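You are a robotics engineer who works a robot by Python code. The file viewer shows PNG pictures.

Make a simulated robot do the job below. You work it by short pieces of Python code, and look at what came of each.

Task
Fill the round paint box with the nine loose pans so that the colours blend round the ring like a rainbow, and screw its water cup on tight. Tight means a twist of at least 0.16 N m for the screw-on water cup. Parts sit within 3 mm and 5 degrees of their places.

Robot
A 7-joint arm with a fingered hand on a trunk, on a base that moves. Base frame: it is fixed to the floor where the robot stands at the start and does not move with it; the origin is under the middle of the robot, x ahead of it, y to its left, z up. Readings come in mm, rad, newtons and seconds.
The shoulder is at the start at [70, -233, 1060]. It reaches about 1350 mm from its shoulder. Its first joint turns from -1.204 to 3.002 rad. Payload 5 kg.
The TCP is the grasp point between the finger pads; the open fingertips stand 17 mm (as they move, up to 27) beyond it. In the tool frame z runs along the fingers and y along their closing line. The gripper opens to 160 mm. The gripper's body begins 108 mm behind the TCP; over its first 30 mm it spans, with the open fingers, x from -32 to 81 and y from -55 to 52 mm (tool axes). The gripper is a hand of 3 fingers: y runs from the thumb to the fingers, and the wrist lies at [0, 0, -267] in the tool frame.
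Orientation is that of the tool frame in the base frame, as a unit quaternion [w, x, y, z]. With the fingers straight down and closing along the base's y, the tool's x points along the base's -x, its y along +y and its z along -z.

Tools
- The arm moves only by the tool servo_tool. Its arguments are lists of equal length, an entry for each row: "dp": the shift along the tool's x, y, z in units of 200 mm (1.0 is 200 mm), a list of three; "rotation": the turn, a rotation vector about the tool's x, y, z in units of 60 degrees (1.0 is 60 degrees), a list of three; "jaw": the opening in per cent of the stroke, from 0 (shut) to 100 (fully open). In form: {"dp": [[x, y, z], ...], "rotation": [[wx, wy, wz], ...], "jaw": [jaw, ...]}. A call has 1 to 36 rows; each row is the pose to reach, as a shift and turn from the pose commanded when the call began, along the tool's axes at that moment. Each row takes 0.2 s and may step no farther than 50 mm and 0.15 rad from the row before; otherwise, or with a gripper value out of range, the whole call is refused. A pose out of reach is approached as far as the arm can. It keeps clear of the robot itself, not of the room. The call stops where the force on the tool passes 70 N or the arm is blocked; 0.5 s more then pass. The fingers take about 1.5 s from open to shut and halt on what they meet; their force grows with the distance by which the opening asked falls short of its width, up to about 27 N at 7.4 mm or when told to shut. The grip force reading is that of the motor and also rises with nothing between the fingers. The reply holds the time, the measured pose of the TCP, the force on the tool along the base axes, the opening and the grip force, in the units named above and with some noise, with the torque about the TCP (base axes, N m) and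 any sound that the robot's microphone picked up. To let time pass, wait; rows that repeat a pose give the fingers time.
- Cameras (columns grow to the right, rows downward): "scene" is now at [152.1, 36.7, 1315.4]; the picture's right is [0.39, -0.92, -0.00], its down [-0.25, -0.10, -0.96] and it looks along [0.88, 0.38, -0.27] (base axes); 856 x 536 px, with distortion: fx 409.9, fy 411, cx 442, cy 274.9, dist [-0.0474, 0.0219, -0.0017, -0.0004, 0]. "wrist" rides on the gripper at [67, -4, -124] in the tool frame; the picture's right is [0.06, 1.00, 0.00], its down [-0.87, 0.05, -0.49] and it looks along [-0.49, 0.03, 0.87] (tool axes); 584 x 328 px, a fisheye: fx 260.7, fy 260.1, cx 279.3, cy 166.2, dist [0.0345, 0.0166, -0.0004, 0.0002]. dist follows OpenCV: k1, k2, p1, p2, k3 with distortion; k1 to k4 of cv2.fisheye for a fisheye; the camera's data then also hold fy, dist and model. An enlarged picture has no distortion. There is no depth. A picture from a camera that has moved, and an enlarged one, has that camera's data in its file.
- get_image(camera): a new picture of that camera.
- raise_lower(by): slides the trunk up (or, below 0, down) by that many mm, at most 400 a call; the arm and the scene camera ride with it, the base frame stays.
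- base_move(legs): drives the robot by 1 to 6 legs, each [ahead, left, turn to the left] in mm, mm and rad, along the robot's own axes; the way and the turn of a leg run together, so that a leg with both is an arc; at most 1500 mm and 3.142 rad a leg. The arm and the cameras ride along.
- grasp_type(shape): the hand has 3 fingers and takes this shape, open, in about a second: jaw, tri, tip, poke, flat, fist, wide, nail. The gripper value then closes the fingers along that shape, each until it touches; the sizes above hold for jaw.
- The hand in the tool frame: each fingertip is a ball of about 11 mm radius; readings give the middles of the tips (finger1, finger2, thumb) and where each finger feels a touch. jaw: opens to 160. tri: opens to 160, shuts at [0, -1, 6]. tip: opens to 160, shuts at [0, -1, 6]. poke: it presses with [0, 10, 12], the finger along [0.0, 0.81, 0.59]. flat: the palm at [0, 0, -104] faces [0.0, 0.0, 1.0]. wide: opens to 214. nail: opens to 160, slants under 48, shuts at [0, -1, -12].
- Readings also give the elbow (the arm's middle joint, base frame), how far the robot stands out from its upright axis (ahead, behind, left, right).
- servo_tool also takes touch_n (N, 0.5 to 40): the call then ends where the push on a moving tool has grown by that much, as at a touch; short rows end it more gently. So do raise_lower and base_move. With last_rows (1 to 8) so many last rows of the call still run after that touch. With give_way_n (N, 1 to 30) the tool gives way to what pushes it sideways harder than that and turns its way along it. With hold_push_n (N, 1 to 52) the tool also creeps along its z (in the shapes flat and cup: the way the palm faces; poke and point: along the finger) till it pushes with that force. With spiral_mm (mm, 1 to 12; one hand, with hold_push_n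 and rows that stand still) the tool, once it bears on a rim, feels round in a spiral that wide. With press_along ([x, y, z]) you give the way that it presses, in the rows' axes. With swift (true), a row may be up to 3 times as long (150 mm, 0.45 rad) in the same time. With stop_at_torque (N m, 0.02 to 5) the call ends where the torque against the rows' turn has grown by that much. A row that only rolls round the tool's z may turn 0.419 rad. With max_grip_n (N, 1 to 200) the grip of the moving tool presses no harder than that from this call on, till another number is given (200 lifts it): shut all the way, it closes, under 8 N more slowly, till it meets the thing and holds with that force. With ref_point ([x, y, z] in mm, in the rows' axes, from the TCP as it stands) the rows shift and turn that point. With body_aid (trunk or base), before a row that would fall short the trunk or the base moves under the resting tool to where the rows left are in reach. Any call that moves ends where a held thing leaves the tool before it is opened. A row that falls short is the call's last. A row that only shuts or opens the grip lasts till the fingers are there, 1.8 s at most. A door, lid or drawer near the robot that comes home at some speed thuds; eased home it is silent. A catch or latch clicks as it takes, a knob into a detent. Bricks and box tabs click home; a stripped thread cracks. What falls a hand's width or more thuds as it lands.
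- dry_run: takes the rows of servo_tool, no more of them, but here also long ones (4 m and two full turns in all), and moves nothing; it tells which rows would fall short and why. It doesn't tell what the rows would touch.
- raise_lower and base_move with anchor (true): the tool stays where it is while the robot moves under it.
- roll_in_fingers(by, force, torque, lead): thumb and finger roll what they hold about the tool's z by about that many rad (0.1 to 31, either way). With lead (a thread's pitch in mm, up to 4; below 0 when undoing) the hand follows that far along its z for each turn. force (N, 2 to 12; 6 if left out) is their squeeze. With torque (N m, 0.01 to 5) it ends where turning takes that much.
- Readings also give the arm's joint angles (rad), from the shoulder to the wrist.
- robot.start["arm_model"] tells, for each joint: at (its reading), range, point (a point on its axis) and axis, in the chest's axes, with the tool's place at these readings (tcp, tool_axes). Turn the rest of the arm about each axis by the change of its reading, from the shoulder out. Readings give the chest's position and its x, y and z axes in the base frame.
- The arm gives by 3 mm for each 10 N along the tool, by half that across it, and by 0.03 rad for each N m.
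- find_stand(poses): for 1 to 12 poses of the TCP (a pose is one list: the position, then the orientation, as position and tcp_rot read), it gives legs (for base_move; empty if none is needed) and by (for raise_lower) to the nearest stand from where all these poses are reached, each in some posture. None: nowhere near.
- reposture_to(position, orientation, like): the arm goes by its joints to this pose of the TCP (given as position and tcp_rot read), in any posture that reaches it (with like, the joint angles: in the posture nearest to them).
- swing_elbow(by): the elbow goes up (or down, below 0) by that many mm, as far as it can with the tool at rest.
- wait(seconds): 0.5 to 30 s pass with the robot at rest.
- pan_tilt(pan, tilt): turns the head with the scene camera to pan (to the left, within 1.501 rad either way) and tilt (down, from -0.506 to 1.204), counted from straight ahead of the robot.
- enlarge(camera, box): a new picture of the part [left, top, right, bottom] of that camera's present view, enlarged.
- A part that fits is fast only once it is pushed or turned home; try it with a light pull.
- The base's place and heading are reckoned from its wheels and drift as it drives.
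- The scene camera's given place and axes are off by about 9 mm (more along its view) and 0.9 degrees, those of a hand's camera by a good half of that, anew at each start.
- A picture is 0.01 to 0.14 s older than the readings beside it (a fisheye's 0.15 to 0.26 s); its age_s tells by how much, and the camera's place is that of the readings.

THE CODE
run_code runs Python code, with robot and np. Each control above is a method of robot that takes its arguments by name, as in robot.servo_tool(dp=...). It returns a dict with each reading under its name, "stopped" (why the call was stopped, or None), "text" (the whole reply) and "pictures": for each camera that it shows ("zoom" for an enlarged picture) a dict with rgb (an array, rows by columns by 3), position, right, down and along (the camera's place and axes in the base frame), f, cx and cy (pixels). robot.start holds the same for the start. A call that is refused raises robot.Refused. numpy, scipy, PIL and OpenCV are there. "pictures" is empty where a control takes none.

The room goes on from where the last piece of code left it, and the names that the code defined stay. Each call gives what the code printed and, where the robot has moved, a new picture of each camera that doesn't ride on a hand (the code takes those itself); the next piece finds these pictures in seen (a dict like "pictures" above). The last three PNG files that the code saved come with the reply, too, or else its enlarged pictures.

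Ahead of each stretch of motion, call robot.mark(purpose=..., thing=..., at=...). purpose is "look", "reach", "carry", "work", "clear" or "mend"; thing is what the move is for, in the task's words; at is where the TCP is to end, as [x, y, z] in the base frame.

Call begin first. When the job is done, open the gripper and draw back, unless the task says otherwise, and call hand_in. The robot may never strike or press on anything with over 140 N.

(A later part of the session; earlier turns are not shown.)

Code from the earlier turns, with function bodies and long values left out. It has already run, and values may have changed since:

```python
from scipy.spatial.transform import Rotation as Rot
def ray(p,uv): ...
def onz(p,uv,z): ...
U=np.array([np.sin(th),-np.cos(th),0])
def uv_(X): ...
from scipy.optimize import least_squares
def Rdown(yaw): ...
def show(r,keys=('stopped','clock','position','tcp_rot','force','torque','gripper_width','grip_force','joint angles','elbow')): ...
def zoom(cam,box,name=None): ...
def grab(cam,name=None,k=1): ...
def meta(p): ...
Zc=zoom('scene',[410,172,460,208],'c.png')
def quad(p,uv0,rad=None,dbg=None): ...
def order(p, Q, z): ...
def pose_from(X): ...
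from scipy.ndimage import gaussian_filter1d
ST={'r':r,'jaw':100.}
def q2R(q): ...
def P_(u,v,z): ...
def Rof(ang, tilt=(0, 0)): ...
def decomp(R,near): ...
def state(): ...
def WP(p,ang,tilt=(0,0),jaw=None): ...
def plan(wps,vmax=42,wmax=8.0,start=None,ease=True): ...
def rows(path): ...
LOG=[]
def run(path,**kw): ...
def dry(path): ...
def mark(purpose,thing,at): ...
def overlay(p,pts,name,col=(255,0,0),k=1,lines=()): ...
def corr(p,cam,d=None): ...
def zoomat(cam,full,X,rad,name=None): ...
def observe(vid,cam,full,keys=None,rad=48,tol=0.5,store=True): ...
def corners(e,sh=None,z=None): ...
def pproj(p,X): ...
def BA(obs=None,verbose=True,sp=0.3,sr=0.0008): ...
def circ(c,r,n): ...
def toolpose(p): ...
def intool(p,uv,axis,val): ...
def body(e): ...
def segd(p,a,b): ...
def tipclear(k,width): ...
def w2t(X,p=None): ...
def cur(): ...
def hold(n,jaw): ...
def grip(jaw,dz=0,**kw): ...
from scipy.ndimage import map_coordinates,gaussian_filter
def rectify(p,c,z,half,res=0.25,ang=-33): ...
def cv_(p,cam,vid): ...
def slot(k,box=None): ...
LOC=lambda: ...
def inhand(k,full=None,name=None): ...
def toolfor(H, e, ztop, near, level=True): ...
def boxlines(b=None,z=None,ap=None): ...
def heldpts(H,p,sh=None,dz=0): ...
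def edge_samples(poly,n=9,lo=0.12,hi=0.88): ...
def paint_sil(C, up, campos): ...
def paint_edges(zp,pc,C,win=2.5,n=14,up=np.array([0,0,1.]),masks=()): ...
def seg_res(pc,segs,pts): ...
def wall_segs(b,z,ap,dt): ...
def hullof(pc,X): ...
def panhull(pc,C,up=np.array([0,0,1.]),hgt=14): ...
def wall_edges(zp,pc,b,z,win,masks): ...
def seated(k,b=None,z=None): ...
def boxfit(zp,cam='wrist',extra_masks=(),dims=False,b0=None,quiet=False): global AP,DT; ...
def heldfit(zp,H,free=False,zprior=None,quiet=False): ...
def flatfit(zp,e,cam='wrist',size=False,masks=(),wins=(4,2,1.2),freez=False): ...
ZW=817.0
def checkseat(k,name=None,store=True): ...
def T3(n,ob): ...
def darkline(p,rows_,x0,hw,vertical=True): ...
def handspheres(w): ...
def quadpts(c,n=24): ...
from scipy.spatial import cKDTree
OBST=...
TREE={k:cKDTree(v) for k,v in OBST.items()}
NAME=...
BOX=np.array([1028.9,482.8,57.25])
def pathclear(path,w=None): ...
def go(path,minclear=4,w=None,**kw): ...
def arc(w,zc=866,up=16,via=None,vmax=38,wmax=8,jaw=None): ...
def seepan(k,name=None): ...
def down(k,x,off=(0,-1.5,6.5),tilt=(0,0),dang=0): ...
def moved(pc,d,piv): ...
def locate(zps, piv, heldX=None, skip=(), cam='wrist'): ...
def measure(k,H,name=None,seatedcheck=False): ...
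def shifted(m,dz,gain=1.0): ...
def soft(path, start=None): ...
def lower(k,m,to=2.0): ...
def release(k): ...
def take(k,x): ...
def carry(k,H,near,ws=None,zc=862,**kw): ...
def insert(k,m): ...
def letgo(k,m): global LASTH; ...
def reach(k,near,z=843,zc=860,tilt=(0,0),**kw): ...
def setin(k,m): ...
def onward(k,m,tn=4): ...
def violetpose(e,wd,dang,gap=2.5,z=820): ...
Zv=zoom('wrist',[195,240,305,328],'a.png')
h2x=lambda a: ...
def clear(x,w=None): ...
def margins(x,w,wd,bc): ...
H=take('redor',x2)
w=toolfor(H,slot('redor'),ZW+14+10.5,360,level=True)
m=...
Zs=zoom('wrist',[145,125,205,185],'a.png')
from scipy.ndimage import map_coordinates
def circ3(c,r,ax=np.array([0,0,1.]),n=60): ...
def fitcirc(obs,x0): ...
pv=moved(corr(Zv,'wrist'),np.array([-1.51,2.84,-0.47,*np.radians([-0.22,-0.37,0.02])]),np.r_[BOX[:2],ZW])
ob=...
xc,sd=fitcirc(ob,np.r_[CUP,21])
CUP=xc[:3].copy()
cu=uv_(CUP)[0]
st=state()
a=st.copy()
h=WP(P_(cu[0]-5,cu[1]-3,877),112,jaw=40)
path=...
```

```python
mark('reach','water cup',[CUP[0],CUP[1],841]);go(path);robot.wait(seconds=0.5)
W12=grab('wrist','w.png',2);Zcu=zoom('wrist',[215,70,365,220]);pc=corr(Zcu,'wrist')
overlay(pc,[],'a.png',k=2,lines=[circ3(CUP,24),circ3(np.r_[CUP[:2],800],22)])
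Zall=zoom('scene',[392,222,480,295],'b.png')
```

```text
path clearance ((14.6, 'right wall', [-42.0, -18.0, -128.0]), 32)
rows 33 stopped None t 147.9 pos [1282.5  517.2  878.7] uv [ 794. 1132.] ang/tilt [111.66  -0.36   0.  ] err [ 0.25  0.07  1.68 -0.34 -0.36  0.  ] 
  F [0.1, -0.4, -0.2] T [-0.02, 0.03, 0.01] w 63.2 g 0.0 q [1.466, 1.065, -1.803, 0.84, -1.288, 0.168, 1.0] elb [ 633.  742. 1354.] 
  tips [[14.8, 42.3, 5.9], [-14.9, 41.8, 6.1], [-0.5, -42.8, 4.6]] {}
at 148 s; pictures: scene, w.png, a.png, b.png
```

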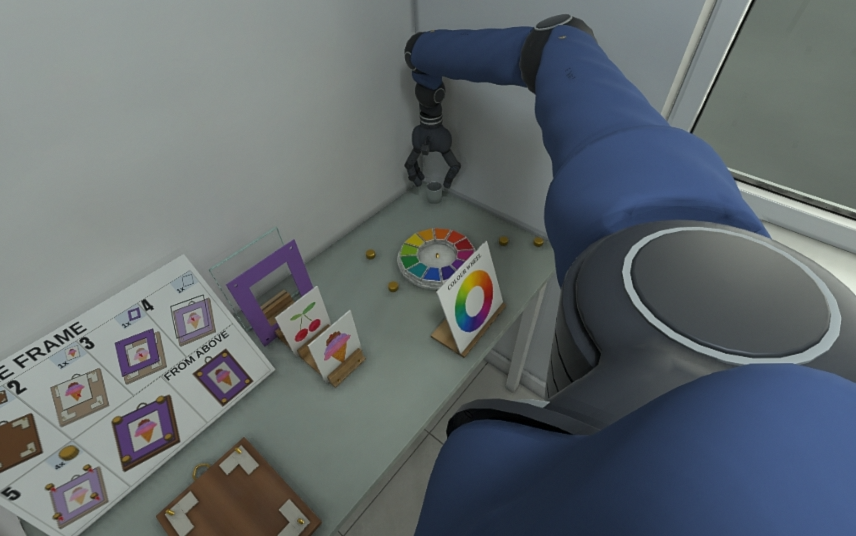

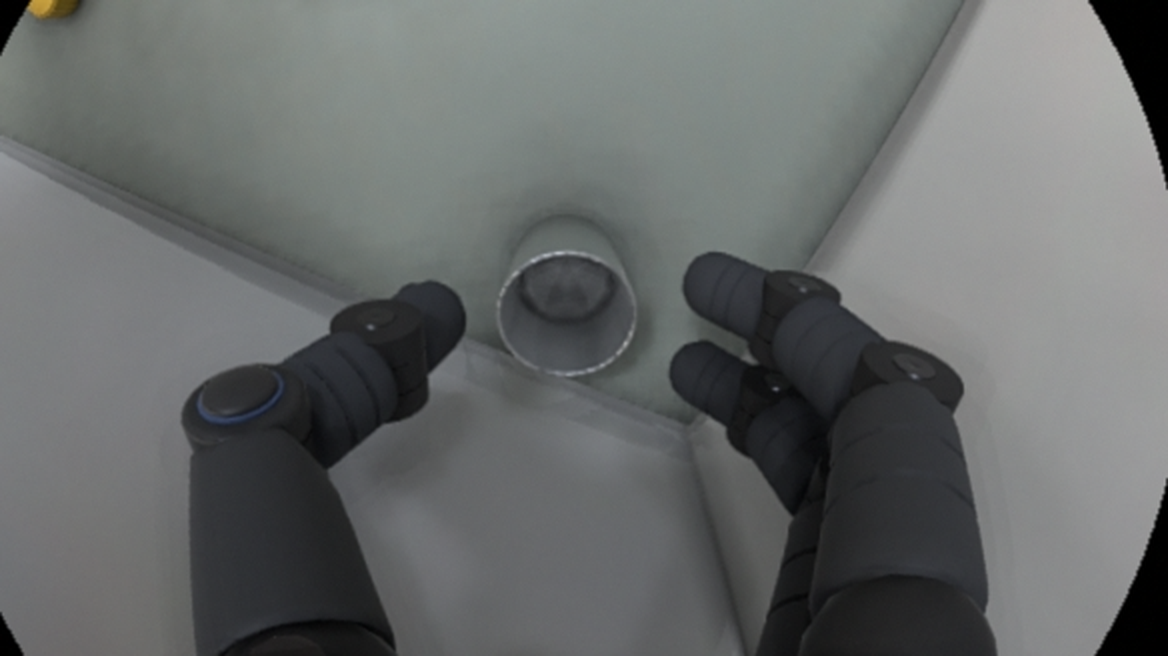

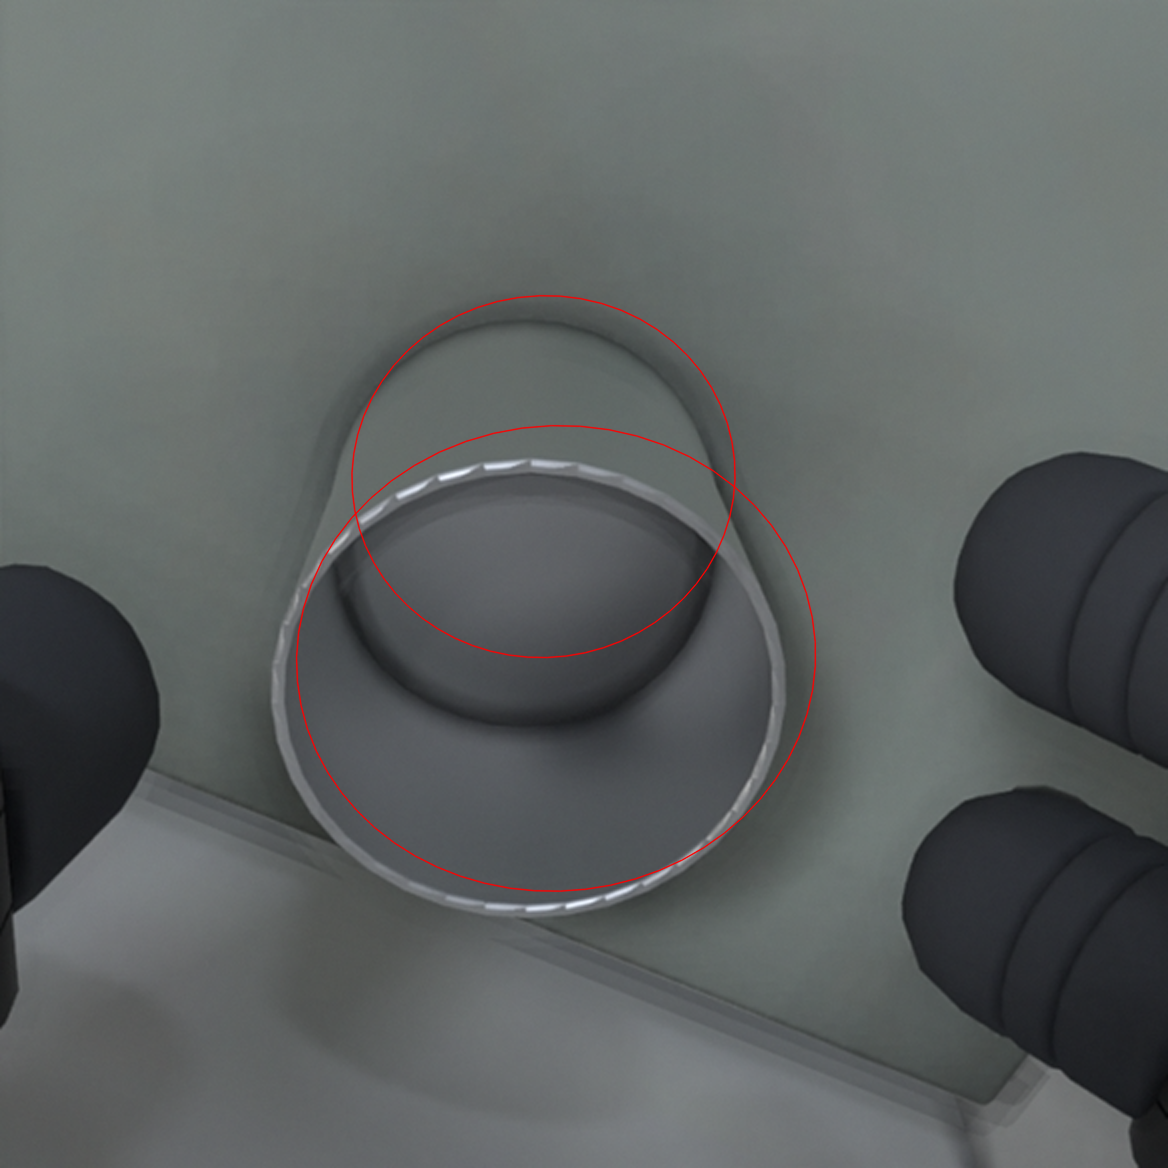

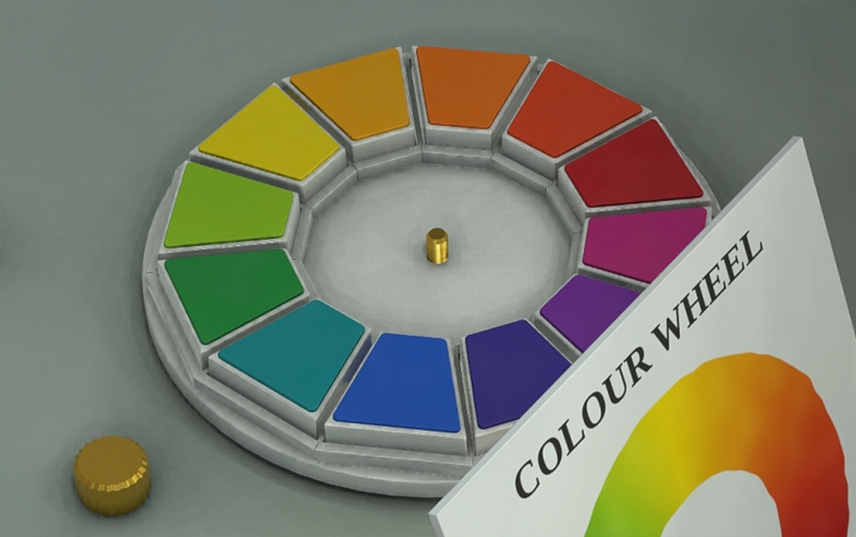

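```python
def ring_edges(zp,pc,c,r,ax,win,pol,sel=None,minl=0,n=72,ming=2.5):
    g=gaussian_filter(zp['rgb'].astype(float).mean(2),0.8);Hh,Ww=g.shape;out=[]
    A=circ3(c,r,ax,n);B=circ3(c,r+1,ax,n)
    for a,b in zip(A,B):
        if sel is not None and not sel(b-a):continue
        u0,u1=pproj(pc,np.array([a,b]));sc=np.linalg.norm(u1-u0);nn=(u1-u0)/sc;ts=np.arange(-win*sc-1,win*sc+1,0.25);P=u0+ts[:,None]*nn
        if P.min()<2 or P[:,0].max()>Ww-3 or P[:,1].max()>Hh-3:continue
        pr=map_coordinates(g,P.T[::-1],order=1)
        if pr.max()<minl:continue
        gr=np.gradient(pr,0.25)*pol if pol else -gaussian_filter1d(pr,3)+pr.max()
        j=np.argmax(gr)
        if 1<j<len(gr)-2 and gr[j]>ming:out.append(u0+ts[j]*nn)
    return np.array(out)
def onplane(pc,uv,c,ax):
    d=ray(pc,uv);t=((c-pc['position'])@ax)/(d@ax);return pc['position']+d*t[:,None]
UP=np.array([0,0,1.])
pc=corr(Zcu,'wrist');h2=lambda a:(np.array(a,float)+0.5)/2-0.5
rim0=onz(pc,h2([(286,680),(530,473),(772,690),(535,902)]),848.3);c=np.r_[rim0.mean(0)[:2],848.3];y=np.r_[c,22.5,22]
tocam=(pc['position']-c)*[1,1,0];tocam/=np.linalg.norm(tocam)
for win in(1.5,0.8,0.6):
    E1=ring_edges(Zcu,pc,y[:3],y[3],UP,win,+1,minl=90);E2=ring_edges(Zcu,pc,np.r_[y[:2],800],y[4],UP,2*win,0,sel=lambda n:n@tocam>0.45,n=120,ming=1.5)
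    f=lambda y:np.r_[np.linalg.norm(onz(pc,E1,y[2])[:,:2]-y[:2],axis=1)-y[3],np.linalg.norm(onz(pc,E2,800)[:,:2]-y[:2],axis=1)-y[4],(y[2]-848.3)*0.05]
    so=least_squares(f,y,loss='soft_l1',f_scale=0.15);y=so.x;print(y,len(E1),len(E2),np.std(so.fun))
Eo=ring_edges(Zcu,pc,y[:3],y[3]+1.2,UP,0.7,-1);print('outer',np.median(np.linalg.norm(onz(pc,Eo,y[2])[:,:2]-y[:2],axis=1)))
overlay(pc,[],'a.png',k=2,lines=[circ3(y[:3],y[3]),circ3(np.r_[y[:2],800],y[4])]);print(w2t(y[:3],Zcu),uv_(y[:3]))
print('wall corner',[uv_(ray(corr(W12,'wrist'),q)) for q in([(352,265)],[(366,315)])],uv_(corr(W12,'wrist')['position']))
```

```text
[1290.675  514.071  848.322   22.752   22.153] 72 42 0.16958113602494815
[1290.711  514.053  848.201   22.769   22.186] 72 42 0.17065714696727402
[1290.676  514.057  848.268   22.755   22.156] 72 42 0.17387850048681
outer 23.893104901439326
[[-8.636 -1.832 30.329]] [[ 802.476 1134.077  848.268]]
wall corner [array([[ 0.566,  0.562, -0.603]]), array([[ 0.635,  0.635, -0.44 ]])] [[ 729.995 1096.345 1005.463]]
at 148 s; pictures: a.png
```

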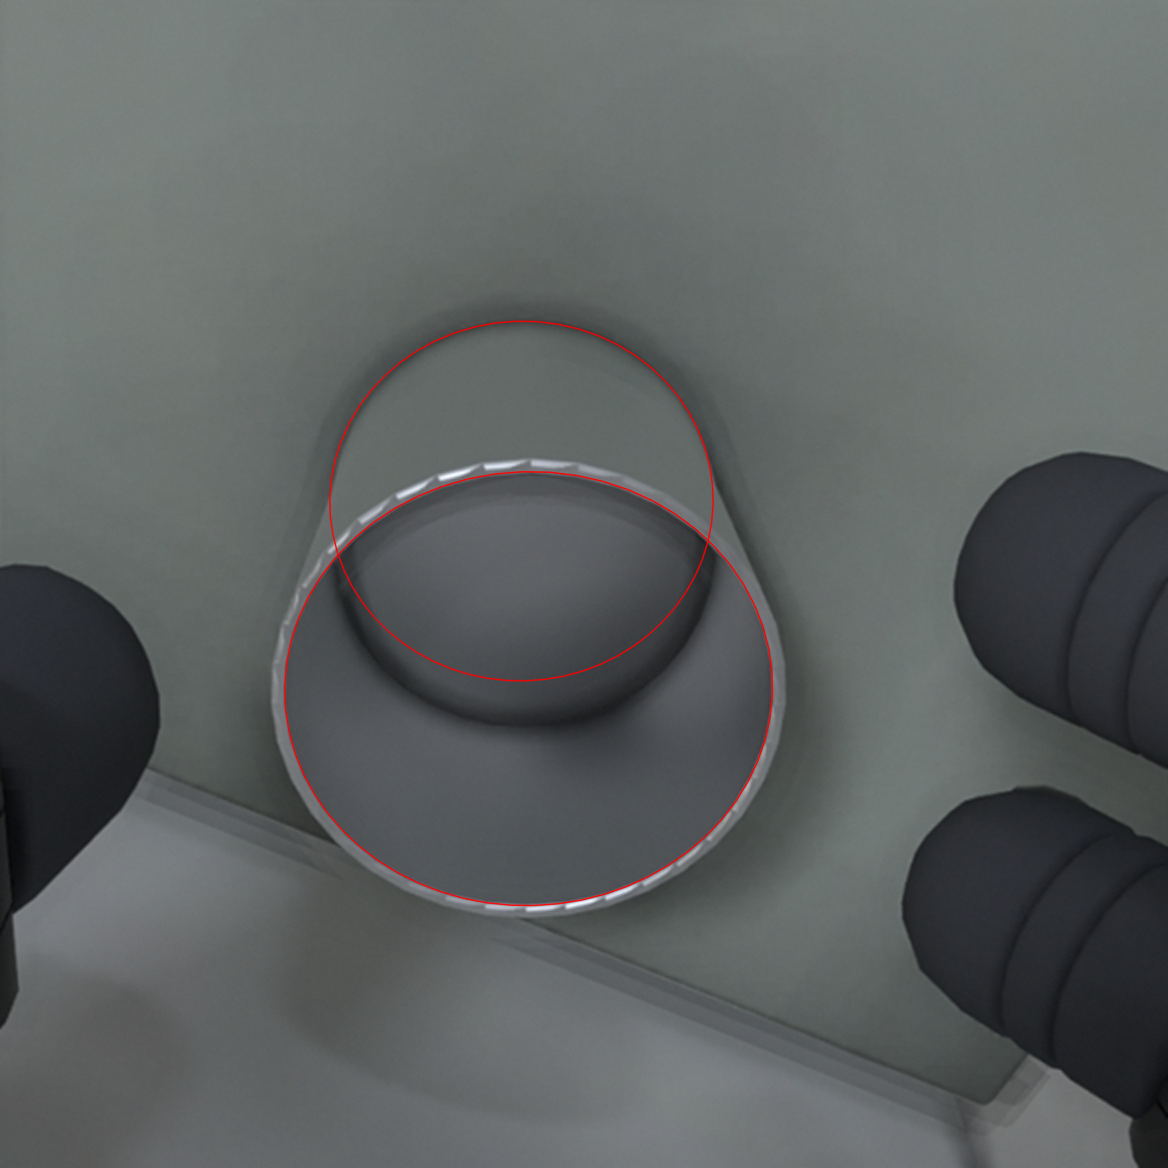

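```python
RI,RB,HC=22.76,22.15,48.2
def cupfit(zp,c0,ax0=None,basepol=0,name=None,pc=None,tiltsd=0.02,base=True):
    pc=corr(zp,'wrist') if pc is None else pc;ax0=UP if ax0 is None else ax0;y=np.r_[c0,ax0[:2]/ax0[2]]
    AXf=lambda y:np.r_[y[3:5],1]/np.linalg.norm(np.r_[y[3:5],1])
    for win in(3,1.5,0.8,0.6):
        ax=AXf(y);tc=pc['position']-y[:3];tc-=ax*(tc@ax);tc/=np.linalg.norm(tc)
        E1=ring_edges(zp,pc,y[:3],RI,ax,win,+1,minl=85)
        E2=ring_edges(zp,pc,y[:3]-HC*ax,RB,ax,max(win,1.2),basepol,sel=lambda n:n@tc>0.5,n=120,ming=1.5) if base and win<3 else np.zeros((0,2))
        def f(y):
            ax=AXf(y);o=[(np.linalg.norm(onplane(pc,E1,y[:3],ax)-y[:3],axis=1)-RI)/0.1,(y[3:5]-ax0[:2]/ax0[2])/tiltsd]
            if len(E2):b=y[:3]-HC*ax;o.append((np.linalg.norm(onplane(pc,E2,b,ax)-b,axis=1)-RB)/0.25)
            return np.concatenate(o)
        so=least_squares(f,y,loss='cauchy' if win<3 else 'soft_l1',f_scale=1.5,x_scale=[1,1,1,.02,.02]);y=so.x
    ax=AXf(y);t,R=toolpose(zp);rim=R.T@(y[:3]-t);a_t=R.T@ax
    print('cup rim in tool',rim.round(2),'foot',(rim-HC*a_t).round(2),'axis lean deg (world)',np.degrees(y[3:5]).round(2),'n',len(E1),len(E2),'mad',np.median(abs(so.fun)).round(2),'world rim',y[:3].round(2))
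    if name:overlay(pc,[],name,k=2,lines=[circ3(y[:3],RI,ax),circ3(y[:3]-HC*ax,RB,ax)])
    return rim,a_t
CUP=y[:3].copy();TREE.pop('cup',None)
st=state();ang=st[3];p=CUP-Rof(ang)@np.array([0,0,-7.])
path=plan([WP([p[0],p[1],st[2]-7],ang),WP(p+[0,0,15],ang),WP(p,ang)],vmax=10)
r=go(soft(path),minclear=0,touch_n=3)
zp=zoom('wrist',[215,85,365,235]);C0=cupfit(zp,CUP,name='b.png')
if not r['stopped'] and np.linalg.norm(C0[0][:2])<4:
    r=robot.servo_tool(dp=[[0,0,0]]*2,rotation=[[0,0,0]]*2,jaw=[0,0],max_grip_n=10);ST['r']=r;ST['jaw']=0
    print({k:r.get(k) for k in('stopped','clock','force','gripper_width','grip_force','fingertips','touch')})
    zp=zoom('wrist',[215,85,365,235]);C1=cupfit(zp,CUP,name='a.png')
```

```text
path clearance ((5.8, 'right wall', [-42.0, -18.0, -128.0]), 1)
rows 7 stopped None t 150.7 pos [1291.6  514.5  839.6] uv [ 803. 1135.] ang/tilt [111.71   0.11  -0.32] err [ 0.95  0.46 -1.72  0.03  0.11 -0.32] 
  F [-0.2, -0.5, 0.5] T [-0.01, 0.03, -0.01] w 63.2 g 0.0 q [1.4, 1.026, -1.798, 0.75, -1.237, 0.206, 0.963] elb [ 621.  754. 1331.] 
  tips [[14.8, 42.3, 5.9], [-14.9, 41.8, 6.1], [-0.5, -42.8, 4.6]] {}
cup rim in tool [-0.36 -0.56 -7.65] foot [-0.12 -0.54 40.55] axis lean deg (world) [ 0.19 -0.4 ] n 71 40 mad 0.29 world rim [1291.86  513.85  847.2 ]
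{'stopped': None, 'clock': 152.4, 'force': [-0.6, 0.4, 0.5], 'gripper_width': 39.0, 'grip_force': 10.1, 'fingertips': [[15.6, 29.1, 5.7], [-14.5, 29.6, 5.5], [-0.3, -30.1, 4.9]], 'touch': [[12.3, 21.6, 6.1], [-10.7, 23.2, 6.5], [-1.3, -21.0, 5.1]]}
cup rim in tool [-0.02  1.14 -8.33] foot [ 0.13  0.59 39.87] axis lean deg (world) [0.21 0.28] n 71 40 mad 0.29 world rim [1291.88  515.57  847.8 ]
at 152 s; pictures: scene, b.png, a.png
```

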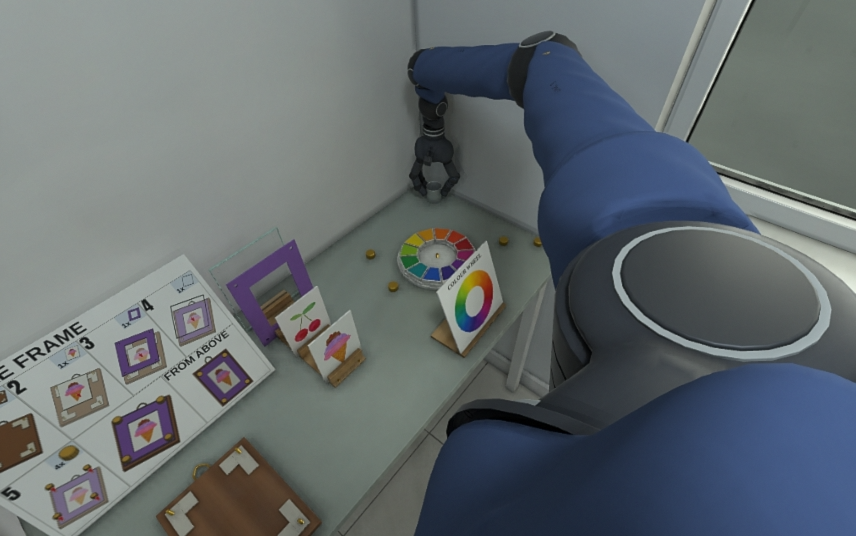

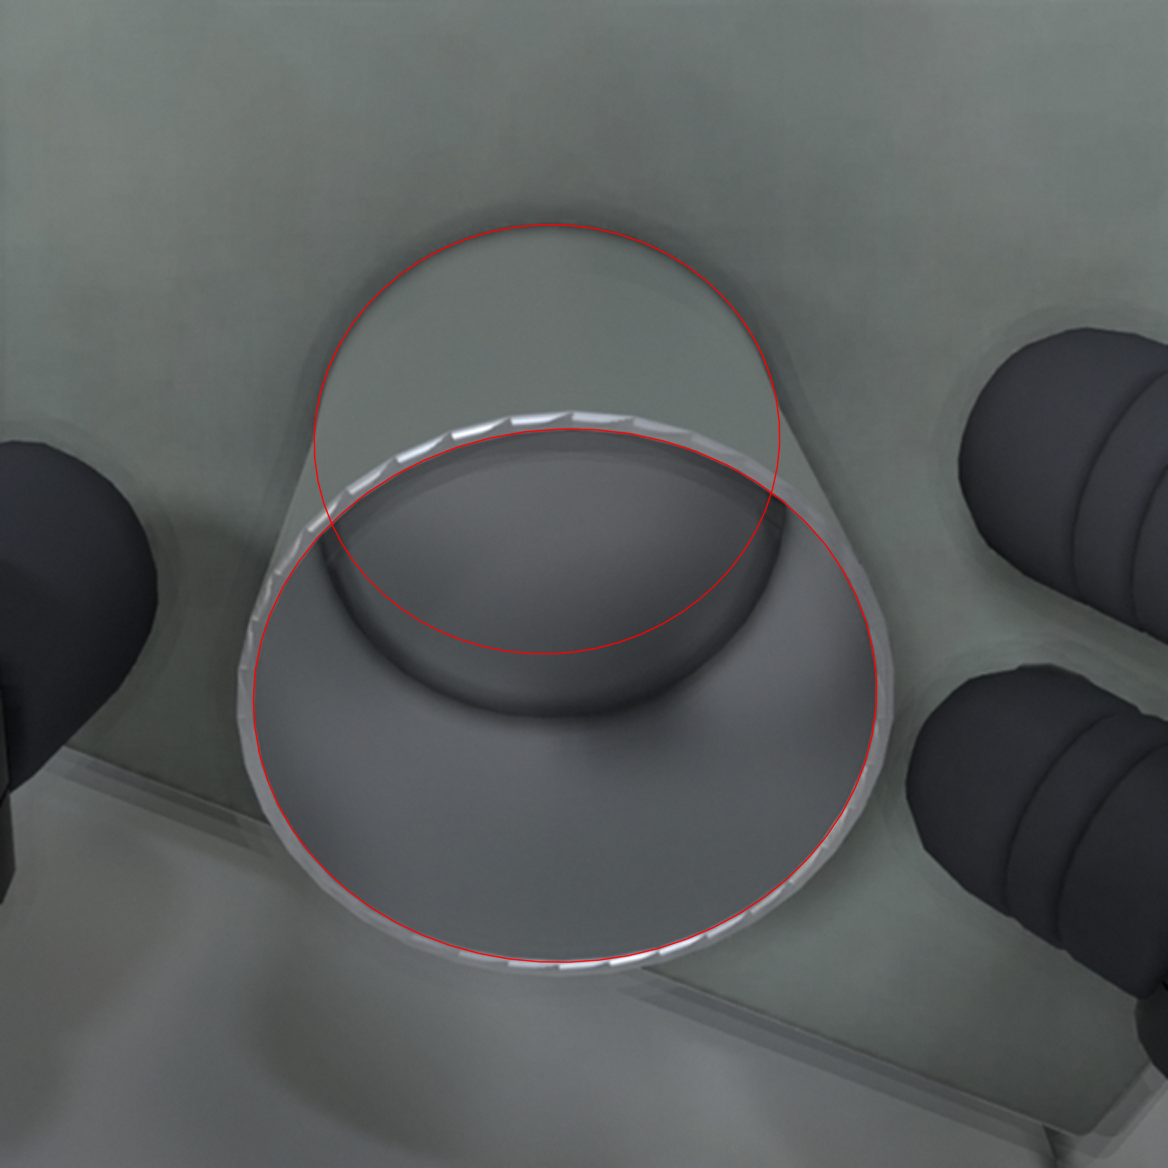

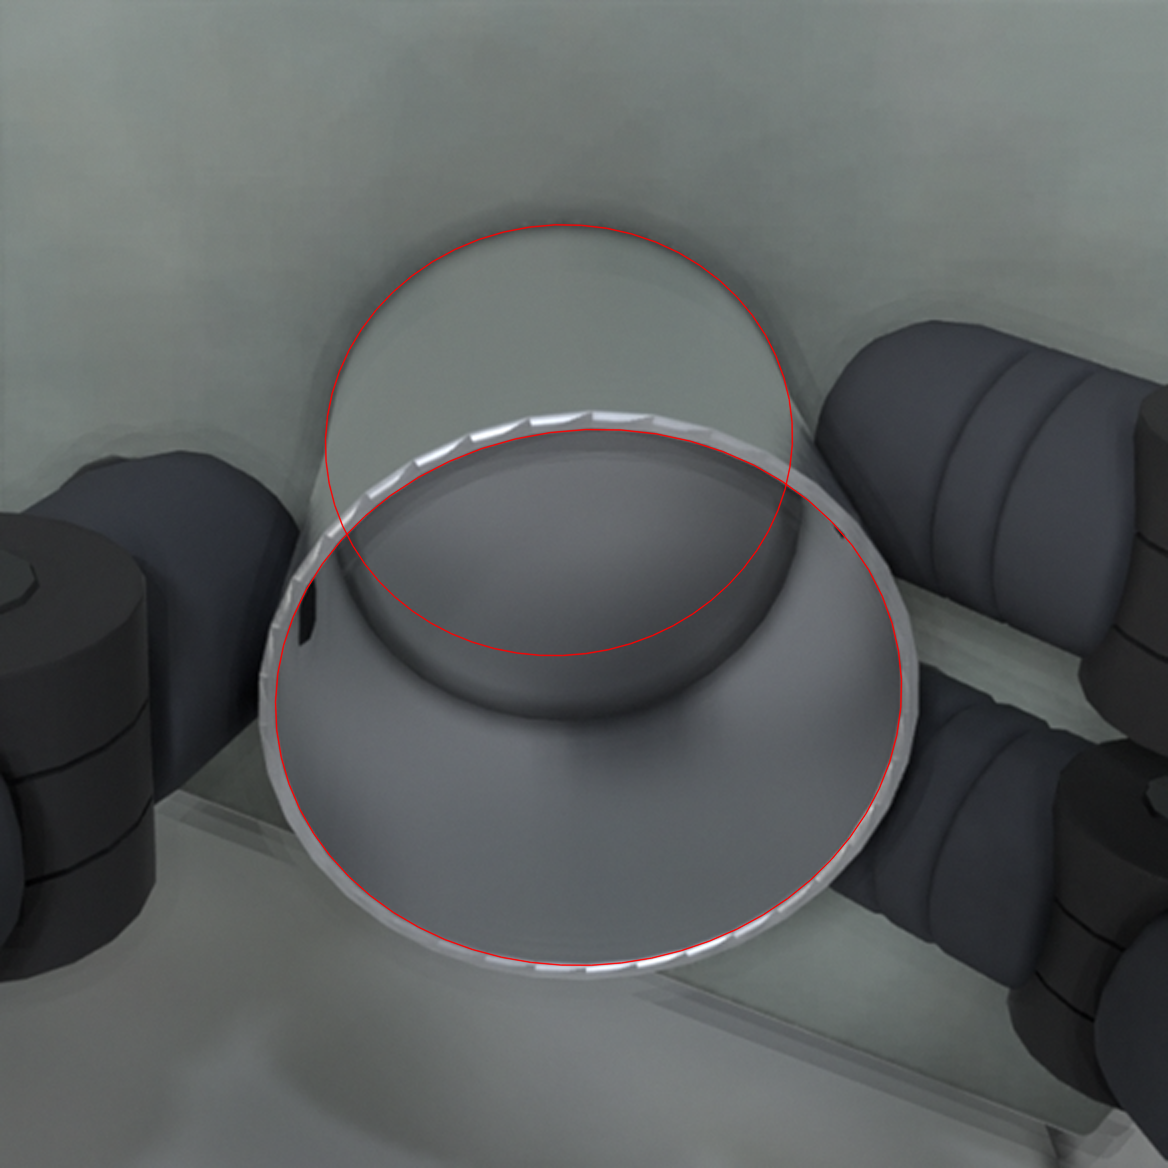

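```python
ps=moved(corr(Zs,'wrist'),np.r_[0.22,1.36,-0.87,np.radians([0.05,0.62,0])],np.array([1091.55,440.36,827.21]))
d_=ray(ps,(212,324))[0];o=ps['position'];tt=((BOX[:2]-o[:2])@d_[:2])/(d_[:2]@d_[:2]);print('stud top',o+tt*d_,BOX)
ZSTUD=(o+tt*d_)[2]
foot=C1[0]-HC*C1[1];ang=345
p=np.r_[BOX[:2],ZSTUD+5]-Rof(ang)@foot
st=state();a=st.copy();a[:3]+=[0,0,14];a[:3]-=3*U
path=soft(plan([a,WP(P_(765,1105,878),130),WP(P_(690,1040,884),205),WP(P_(615,978,880),305),WP(p+[0,0,5],341),WP(p,ang)],vmax=36,wmax=8.4));print(len(path))
mark('carry','water cup',p-[0,0,6]);go(path,minclear=3);robot.wait(seconds=0.5)
W13=grab('wrist','w.png',2)
def cupmeasure(C,name=None,base=True,basepol=-1):
    zp=zoom('wrist',[215,85,365,235]);t,R=toolpose(zp)
    C=cupfit(zp,t+R@C[0],R@C[1],basepol=basepol,name=name,base=base,tiltsd=0.01)
    ft=t+R@(C[0]-HC*C[1]);zb=zoom('wrist',[130,0,440,300])
    msk=np.vstack([circ3(t+R@C[0],26),circ3(ft,24)])
    d=locate2([zb],ft,hullof(corr(zb,'wrist'),msk));Rd=Rot.from_rotvec(d[3:]).as_matrix();F=ft+d[:3];ax=Rd@R@C[1]
    rimw=F+HC*ax
    print('foot - stud',(F[:2]-BOX[:2]).round(2),'foot z %.2f (stud top %.1f, floor 812.5)'%(F[2],ZSTUD),'rim - stud',(rimw[:2]-BOX[:2]).round(2),'lean',np.degrees(ax[:2]).round(2),'box turn %.2f'%-np.degrees(d[5]))
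    return dict(C=C,F=F,ax=ax,d=d)
def locate2(zps,piv,hull):
    global panhull
    ph=panhull;key=np.zeros((4,3))
    panhull=lambda pc,C,**k: hull if C is key else ph(pc,C,**k)
    try:return locate(zps,piv,key)
    finally:panhull=ph
cm=cupmeasure(C1,'a.png')
```

```text
stud top [1028.903  482.792  822.639] [1028.9   482.8    57.25]
31
path clearance ((10.2, 'right wall', [-42.0, -18.0, -148.0]), 0)
rows 31 stopped None t 159.8 pos [1027.2  483.1  869.6] uv [598. 965.] ang/tilt [344.76   0.38   0.55] err [-1.25 -0.03  2.13 -0.24  0.38  0.55] 
  F [-1.4, -1.2, -0.2] T [0.03, -0.01, 0.02] w 38.8 g 10.0 q [1.688, 1.368, -2.066, 1.74, -1.196, -0.04, -2.517] elb [ 706.  584. 1396.] 
  tips [[15.6, 29.1, 5.7], [-14.5, 29.6, 5.5], [-0.3, -30.1, 4.9]] {'touch': [[11.9, 22.1, 5.3], [-9.5, 24.0, 6.0], [-1.6, -21.0, 4.8]]}
cup rim in tool [ 0.47  1.27 -9.15] foot [ 0.14  0.56 39.05] axis lean deg (world) [ 1.47 -0.11] n 72 34 mad 0.53 world rim [1028.76  482.61  878.67]
view fix [ 1.07 -0.44  0.45] [-0.03  0.36 -0.04] walls 48 paint 261 mad 0.44
foot - stud [-0.31 -0.53] foot z 830.93 (stud top 822.6, floor 812.5) rim - stud [ 1.23 -0.6 ] lean [ 1.83 -0.08] box turn 0.04
at 160 s; pictures: scene, w.png, a.png
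```

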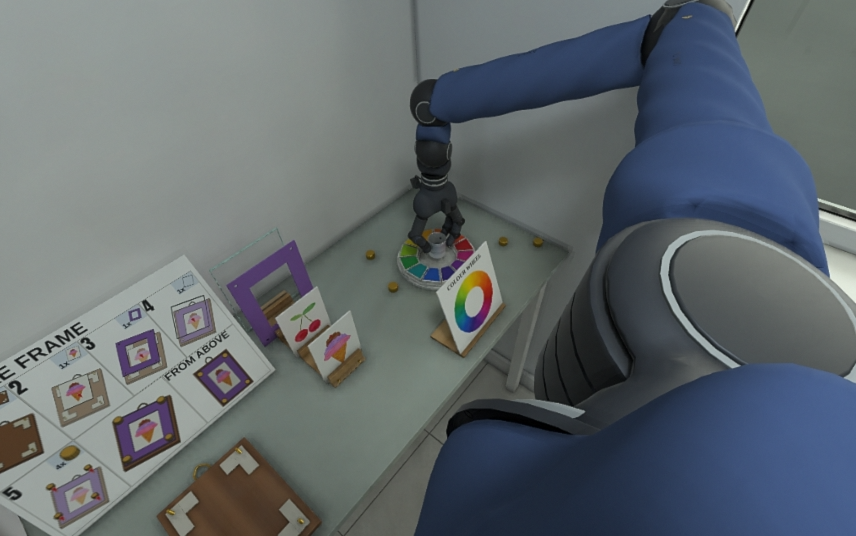

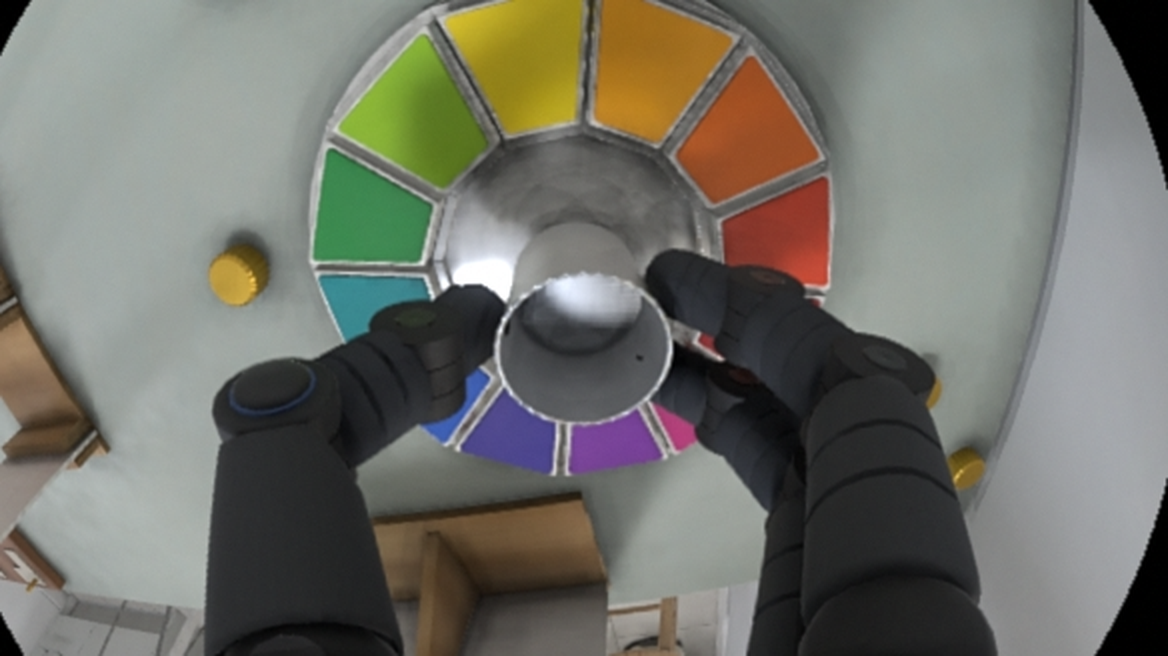

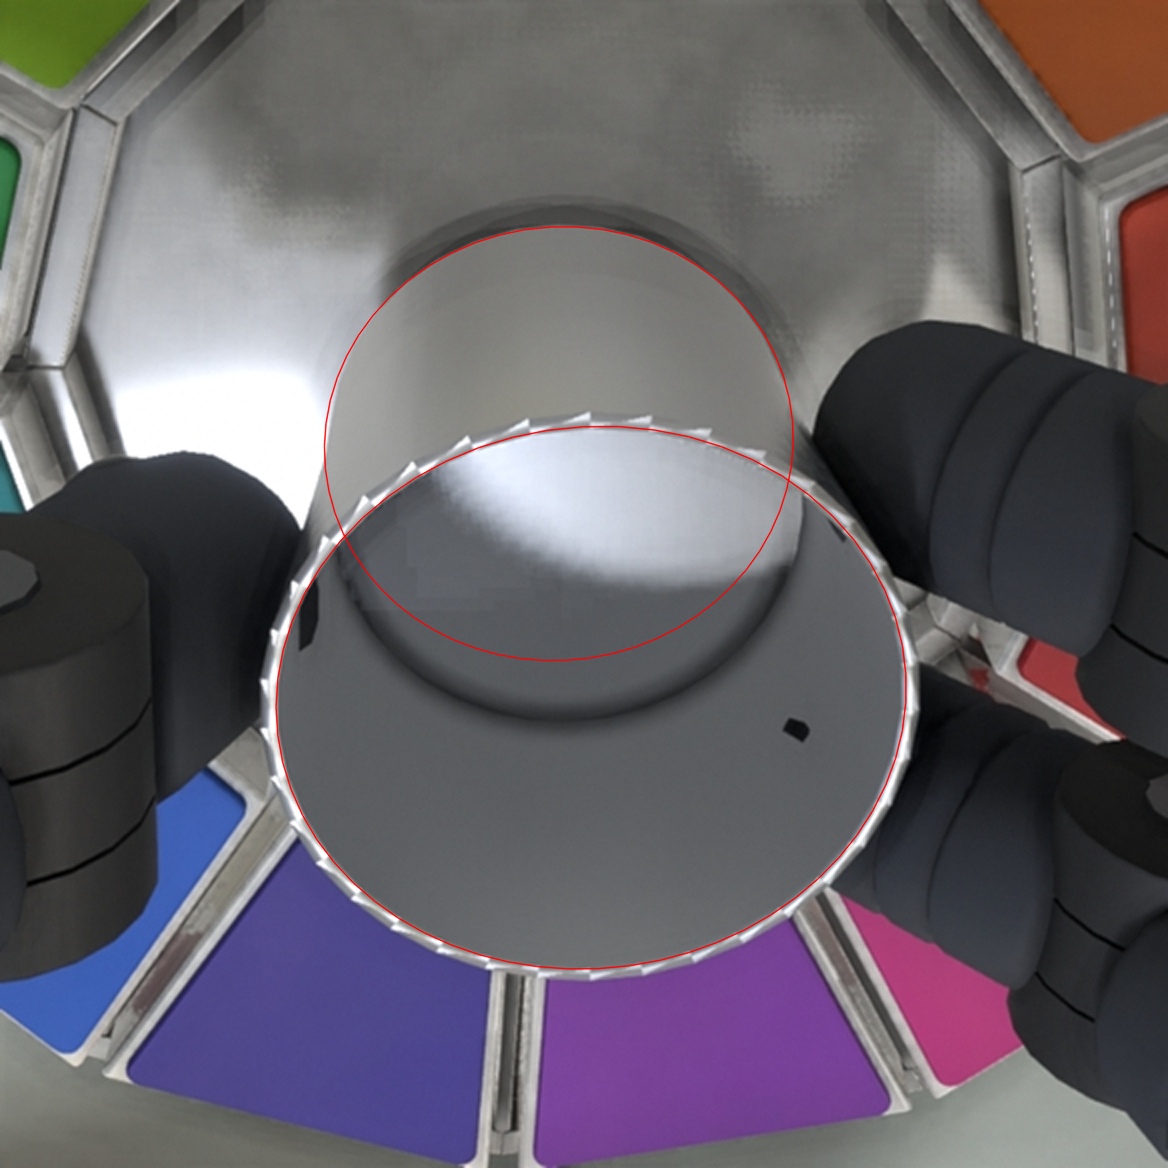

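```python
t,R=cur();Rd=Rot.from_rotvec(cm['d'][3:]).as_matrix();foot=C1[0]-HC*C1[1];ax=Rd@R@C1[1];print(np.degrees(ax[:2]))
Rfix=Rot.from_rotvec(0.8*np.cross(ax,UP)).as_matrix();Rn=Rfix@R;a,tu,tv=decomp(Rn,345);print(a,tu,tv)
F=t+R@foot;Ftrue=F+cm['d'][:3];F[:2]+=BOX[:2]-Ftrue[:2];print(Ftrue)
w0=WP(F-[0,0,2.5]-Rn@foot,a,(tu,tv),0);w1=WP(F-[0,0,Ftrue[2]-824]-Rn@foot,a,(tu,tv),0);w2=WP(F-[0,0,Ftrue[2]-813]-Rn@foot,a,(tu,tv),0)
path=np.vstack([w0[None],plan([w1],vmax=2.5,start=w0,ease=False),plan([w2],vmax=1.3,start=w1,ease=False)])
r=run(path,touch_n=3.5);print(r['text'][-400:])
cm=cupmeasure(C1,'a.png')
```

```text
[ 1.285 -0.317]
344.76104221593414 -0.6221398492192509 0.20782373384088396
[1028.596  482.238  830.111]
rows 12 stopped stopped in row 11: the force on the tool changed by as much as was asked; the commanded pose now lies on the row's line, as far along as the tool got t 163.0 pos [1025.8  482.8  855.5] uv [597. 964.] ang/tilt [345.05  -0.89   0.27] err [-1.23 -1.15  3.12  0.29 -0.27  0.07] 
  F [0.3, -0.9, -0.5] T [0.01, 0.02, -0.02] w 38.4 g 10.2 q [1.662, 1.358, -2.072, 1.742, -1.169, -0.072, -2.512] elb [ 704.  592. 1390.] 
  tips [[15.6, 29.1, 5.7], [-14.5, 29.6, 5.5], [-0.3, -30.1, 4.9]] {'touch': [[11.8, 22.3, 6.2], [-9.7, 23.9, 5.6], [-2.5, -21.3, 4.6]]}
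154.0]
robot x, y, heading: [140.1, 346.8, 0.998]
stands out: [686.0, 280.0, 280.0, 867.0]
chest position: [150.4, 345.6, 1395.3]
chest axes: [[0.5436, 0.8393, -0.003], [-0.8393, 0.5436, 0.0065], [0.0071, -0.001, 1.0]]
head pan, tilt: [-0.901, 0.841]
stopped in row 11: the force on the tool changed by as much as was asked; the commanded pose now lies on the row's line, as far along as the tool got
cup rim in tool [ 0.56  1.54 -9.03] foot [ 0.54  0.85 39.17] axis lean deg (world) [-0.03  0.12] n 72 40 mad 0.54 world rim [1027.18  482.14  864.59]
view fix [ 1.71  0.78 -0.15] [ 0.07  0.33 -0.03] walls 42 paint 267 mad 0.41
foot - stud [0.02 0.02] foot z 816.23 (stud top 822.6, floor 812.5) rim - stud [0.27 0.06] lean [0.3  0.05] box turn 0.03
at 163 s; pictures: scene, a.png
```

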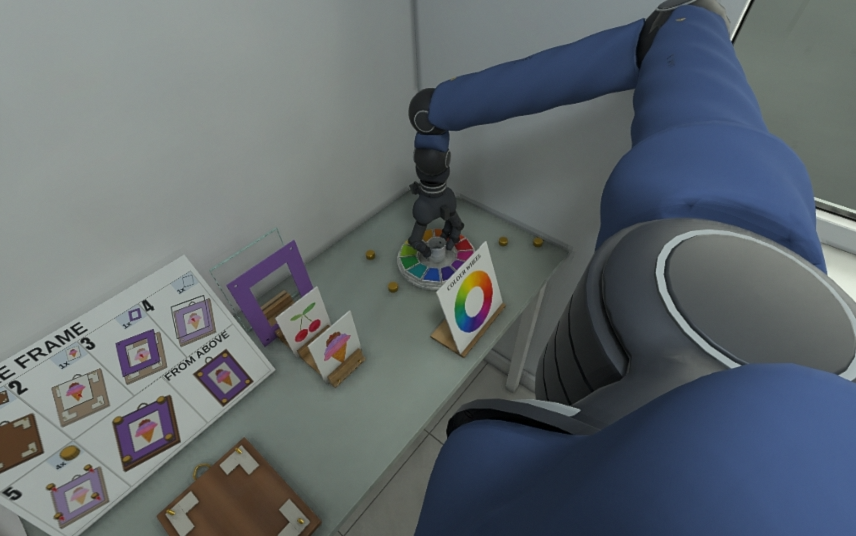

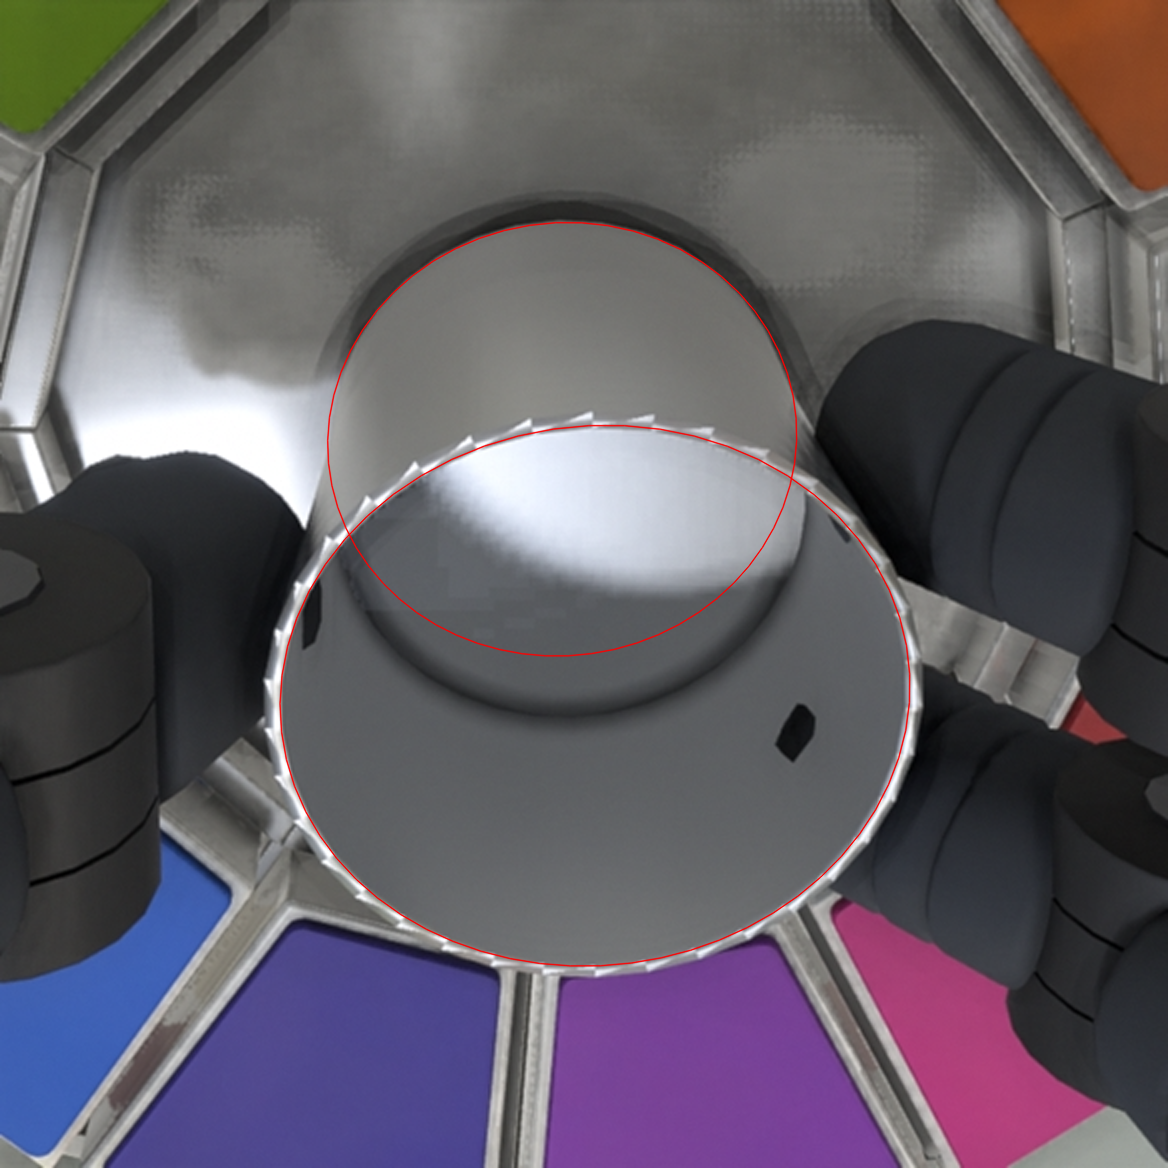

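```python
def turn(total,step,jaw=0,ref=(0,2,0),ease=True,**kw):
    n=int(np.ceil(abs(total)/step));wg=np.ones(n+(1 if ease else 0))
    if ease:wg[0]=wg[-1]=0.5
    an=np.cumsum(wg)/wg.sum()*total;n=len(an);js=[jaw]*n if np.isscalar(jaw) else jaw
    if ref is not None:kw['ref_point']=list(map(float,ref))
    a0=state()[3];q0=ST['r']['joint angles'][6]
    r=robot.servo_tool(dp=[[0,0,0]]*n,rotation=[[0,0,float(a/(np.pi/3))] for a in an],jaw=js,**kw);ST['r']=r;ST['jaw']=js[-1];LOG.append(r)
    ST['ang']=decomp(cur()[1],a0-np.degrees(r['joint angles'][6]-q0))[0]
    print('turned %.1f deg'%(a0-ST['ang']),state()[:6].round(1),{k:r.get(k) for k in('stopped','clock','position','force','torque','gripper_width','grip_force','joint angles','touch')});print([l for l in r['text'].split('\n') if 'sound' in l or 'hear' in l or 'click' in l or 'crack' in l or 'mean' in l or 'went' in l])
    return r
mark('work','water cup',cur()[0]-[0,0,1])
try:r=turn(5.2,0.35,hold_push_n=3,stop_at_torque=0.12)
except robot.Refused as ex:
    print('refused',ex);r=turn(5.2,0.149,hold_push_n=3,stop_at_torque=0.12)
cm=cupmeasure(C1,'a.png')
```

```text
turned 298.2 deg [1026.1  481.   853.3   46.9   -0.7    0.1] {'stopped': None, 'clock': 167.8, 'position': [1025.7, 481.0, 851.8], 'force': [2.6, -1.8, 2.3], 'torque': [-0.01, -0.07, -0.01], 'gripper_width': 38.1, 'grip_force': 10.7, 'joint angles': [1.248, 1.382, -1.573, 1.73, -1.267, -0.127, 2.653], 'touch': [[11.7, 21.0, 5.6], [-10.7, 24.3, 5.7], [-1.6, -20.4, 5.1]]}
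[]
cup rim in tool [-0.57  1.   -9.65] foot [ 0.11  0.86 38.54] axis lean deg (world) [-0.18 -0.32] n 72 40 mad 0.62 world rim [1027.16  480.75  862.94]
view fix [1.53 1.91 0.68] [-0.34  0.3   1.8 ] walls 52 paint 268 mad 0.29
foot - stud [-0.06  0.13] foot z 815.42 (stud top 822.6, floor 812.5) rim - stud [0.05 0.15] lean [0.13 0.02] box turn -1.80
at 168 s; pictures: scene, a.png
```

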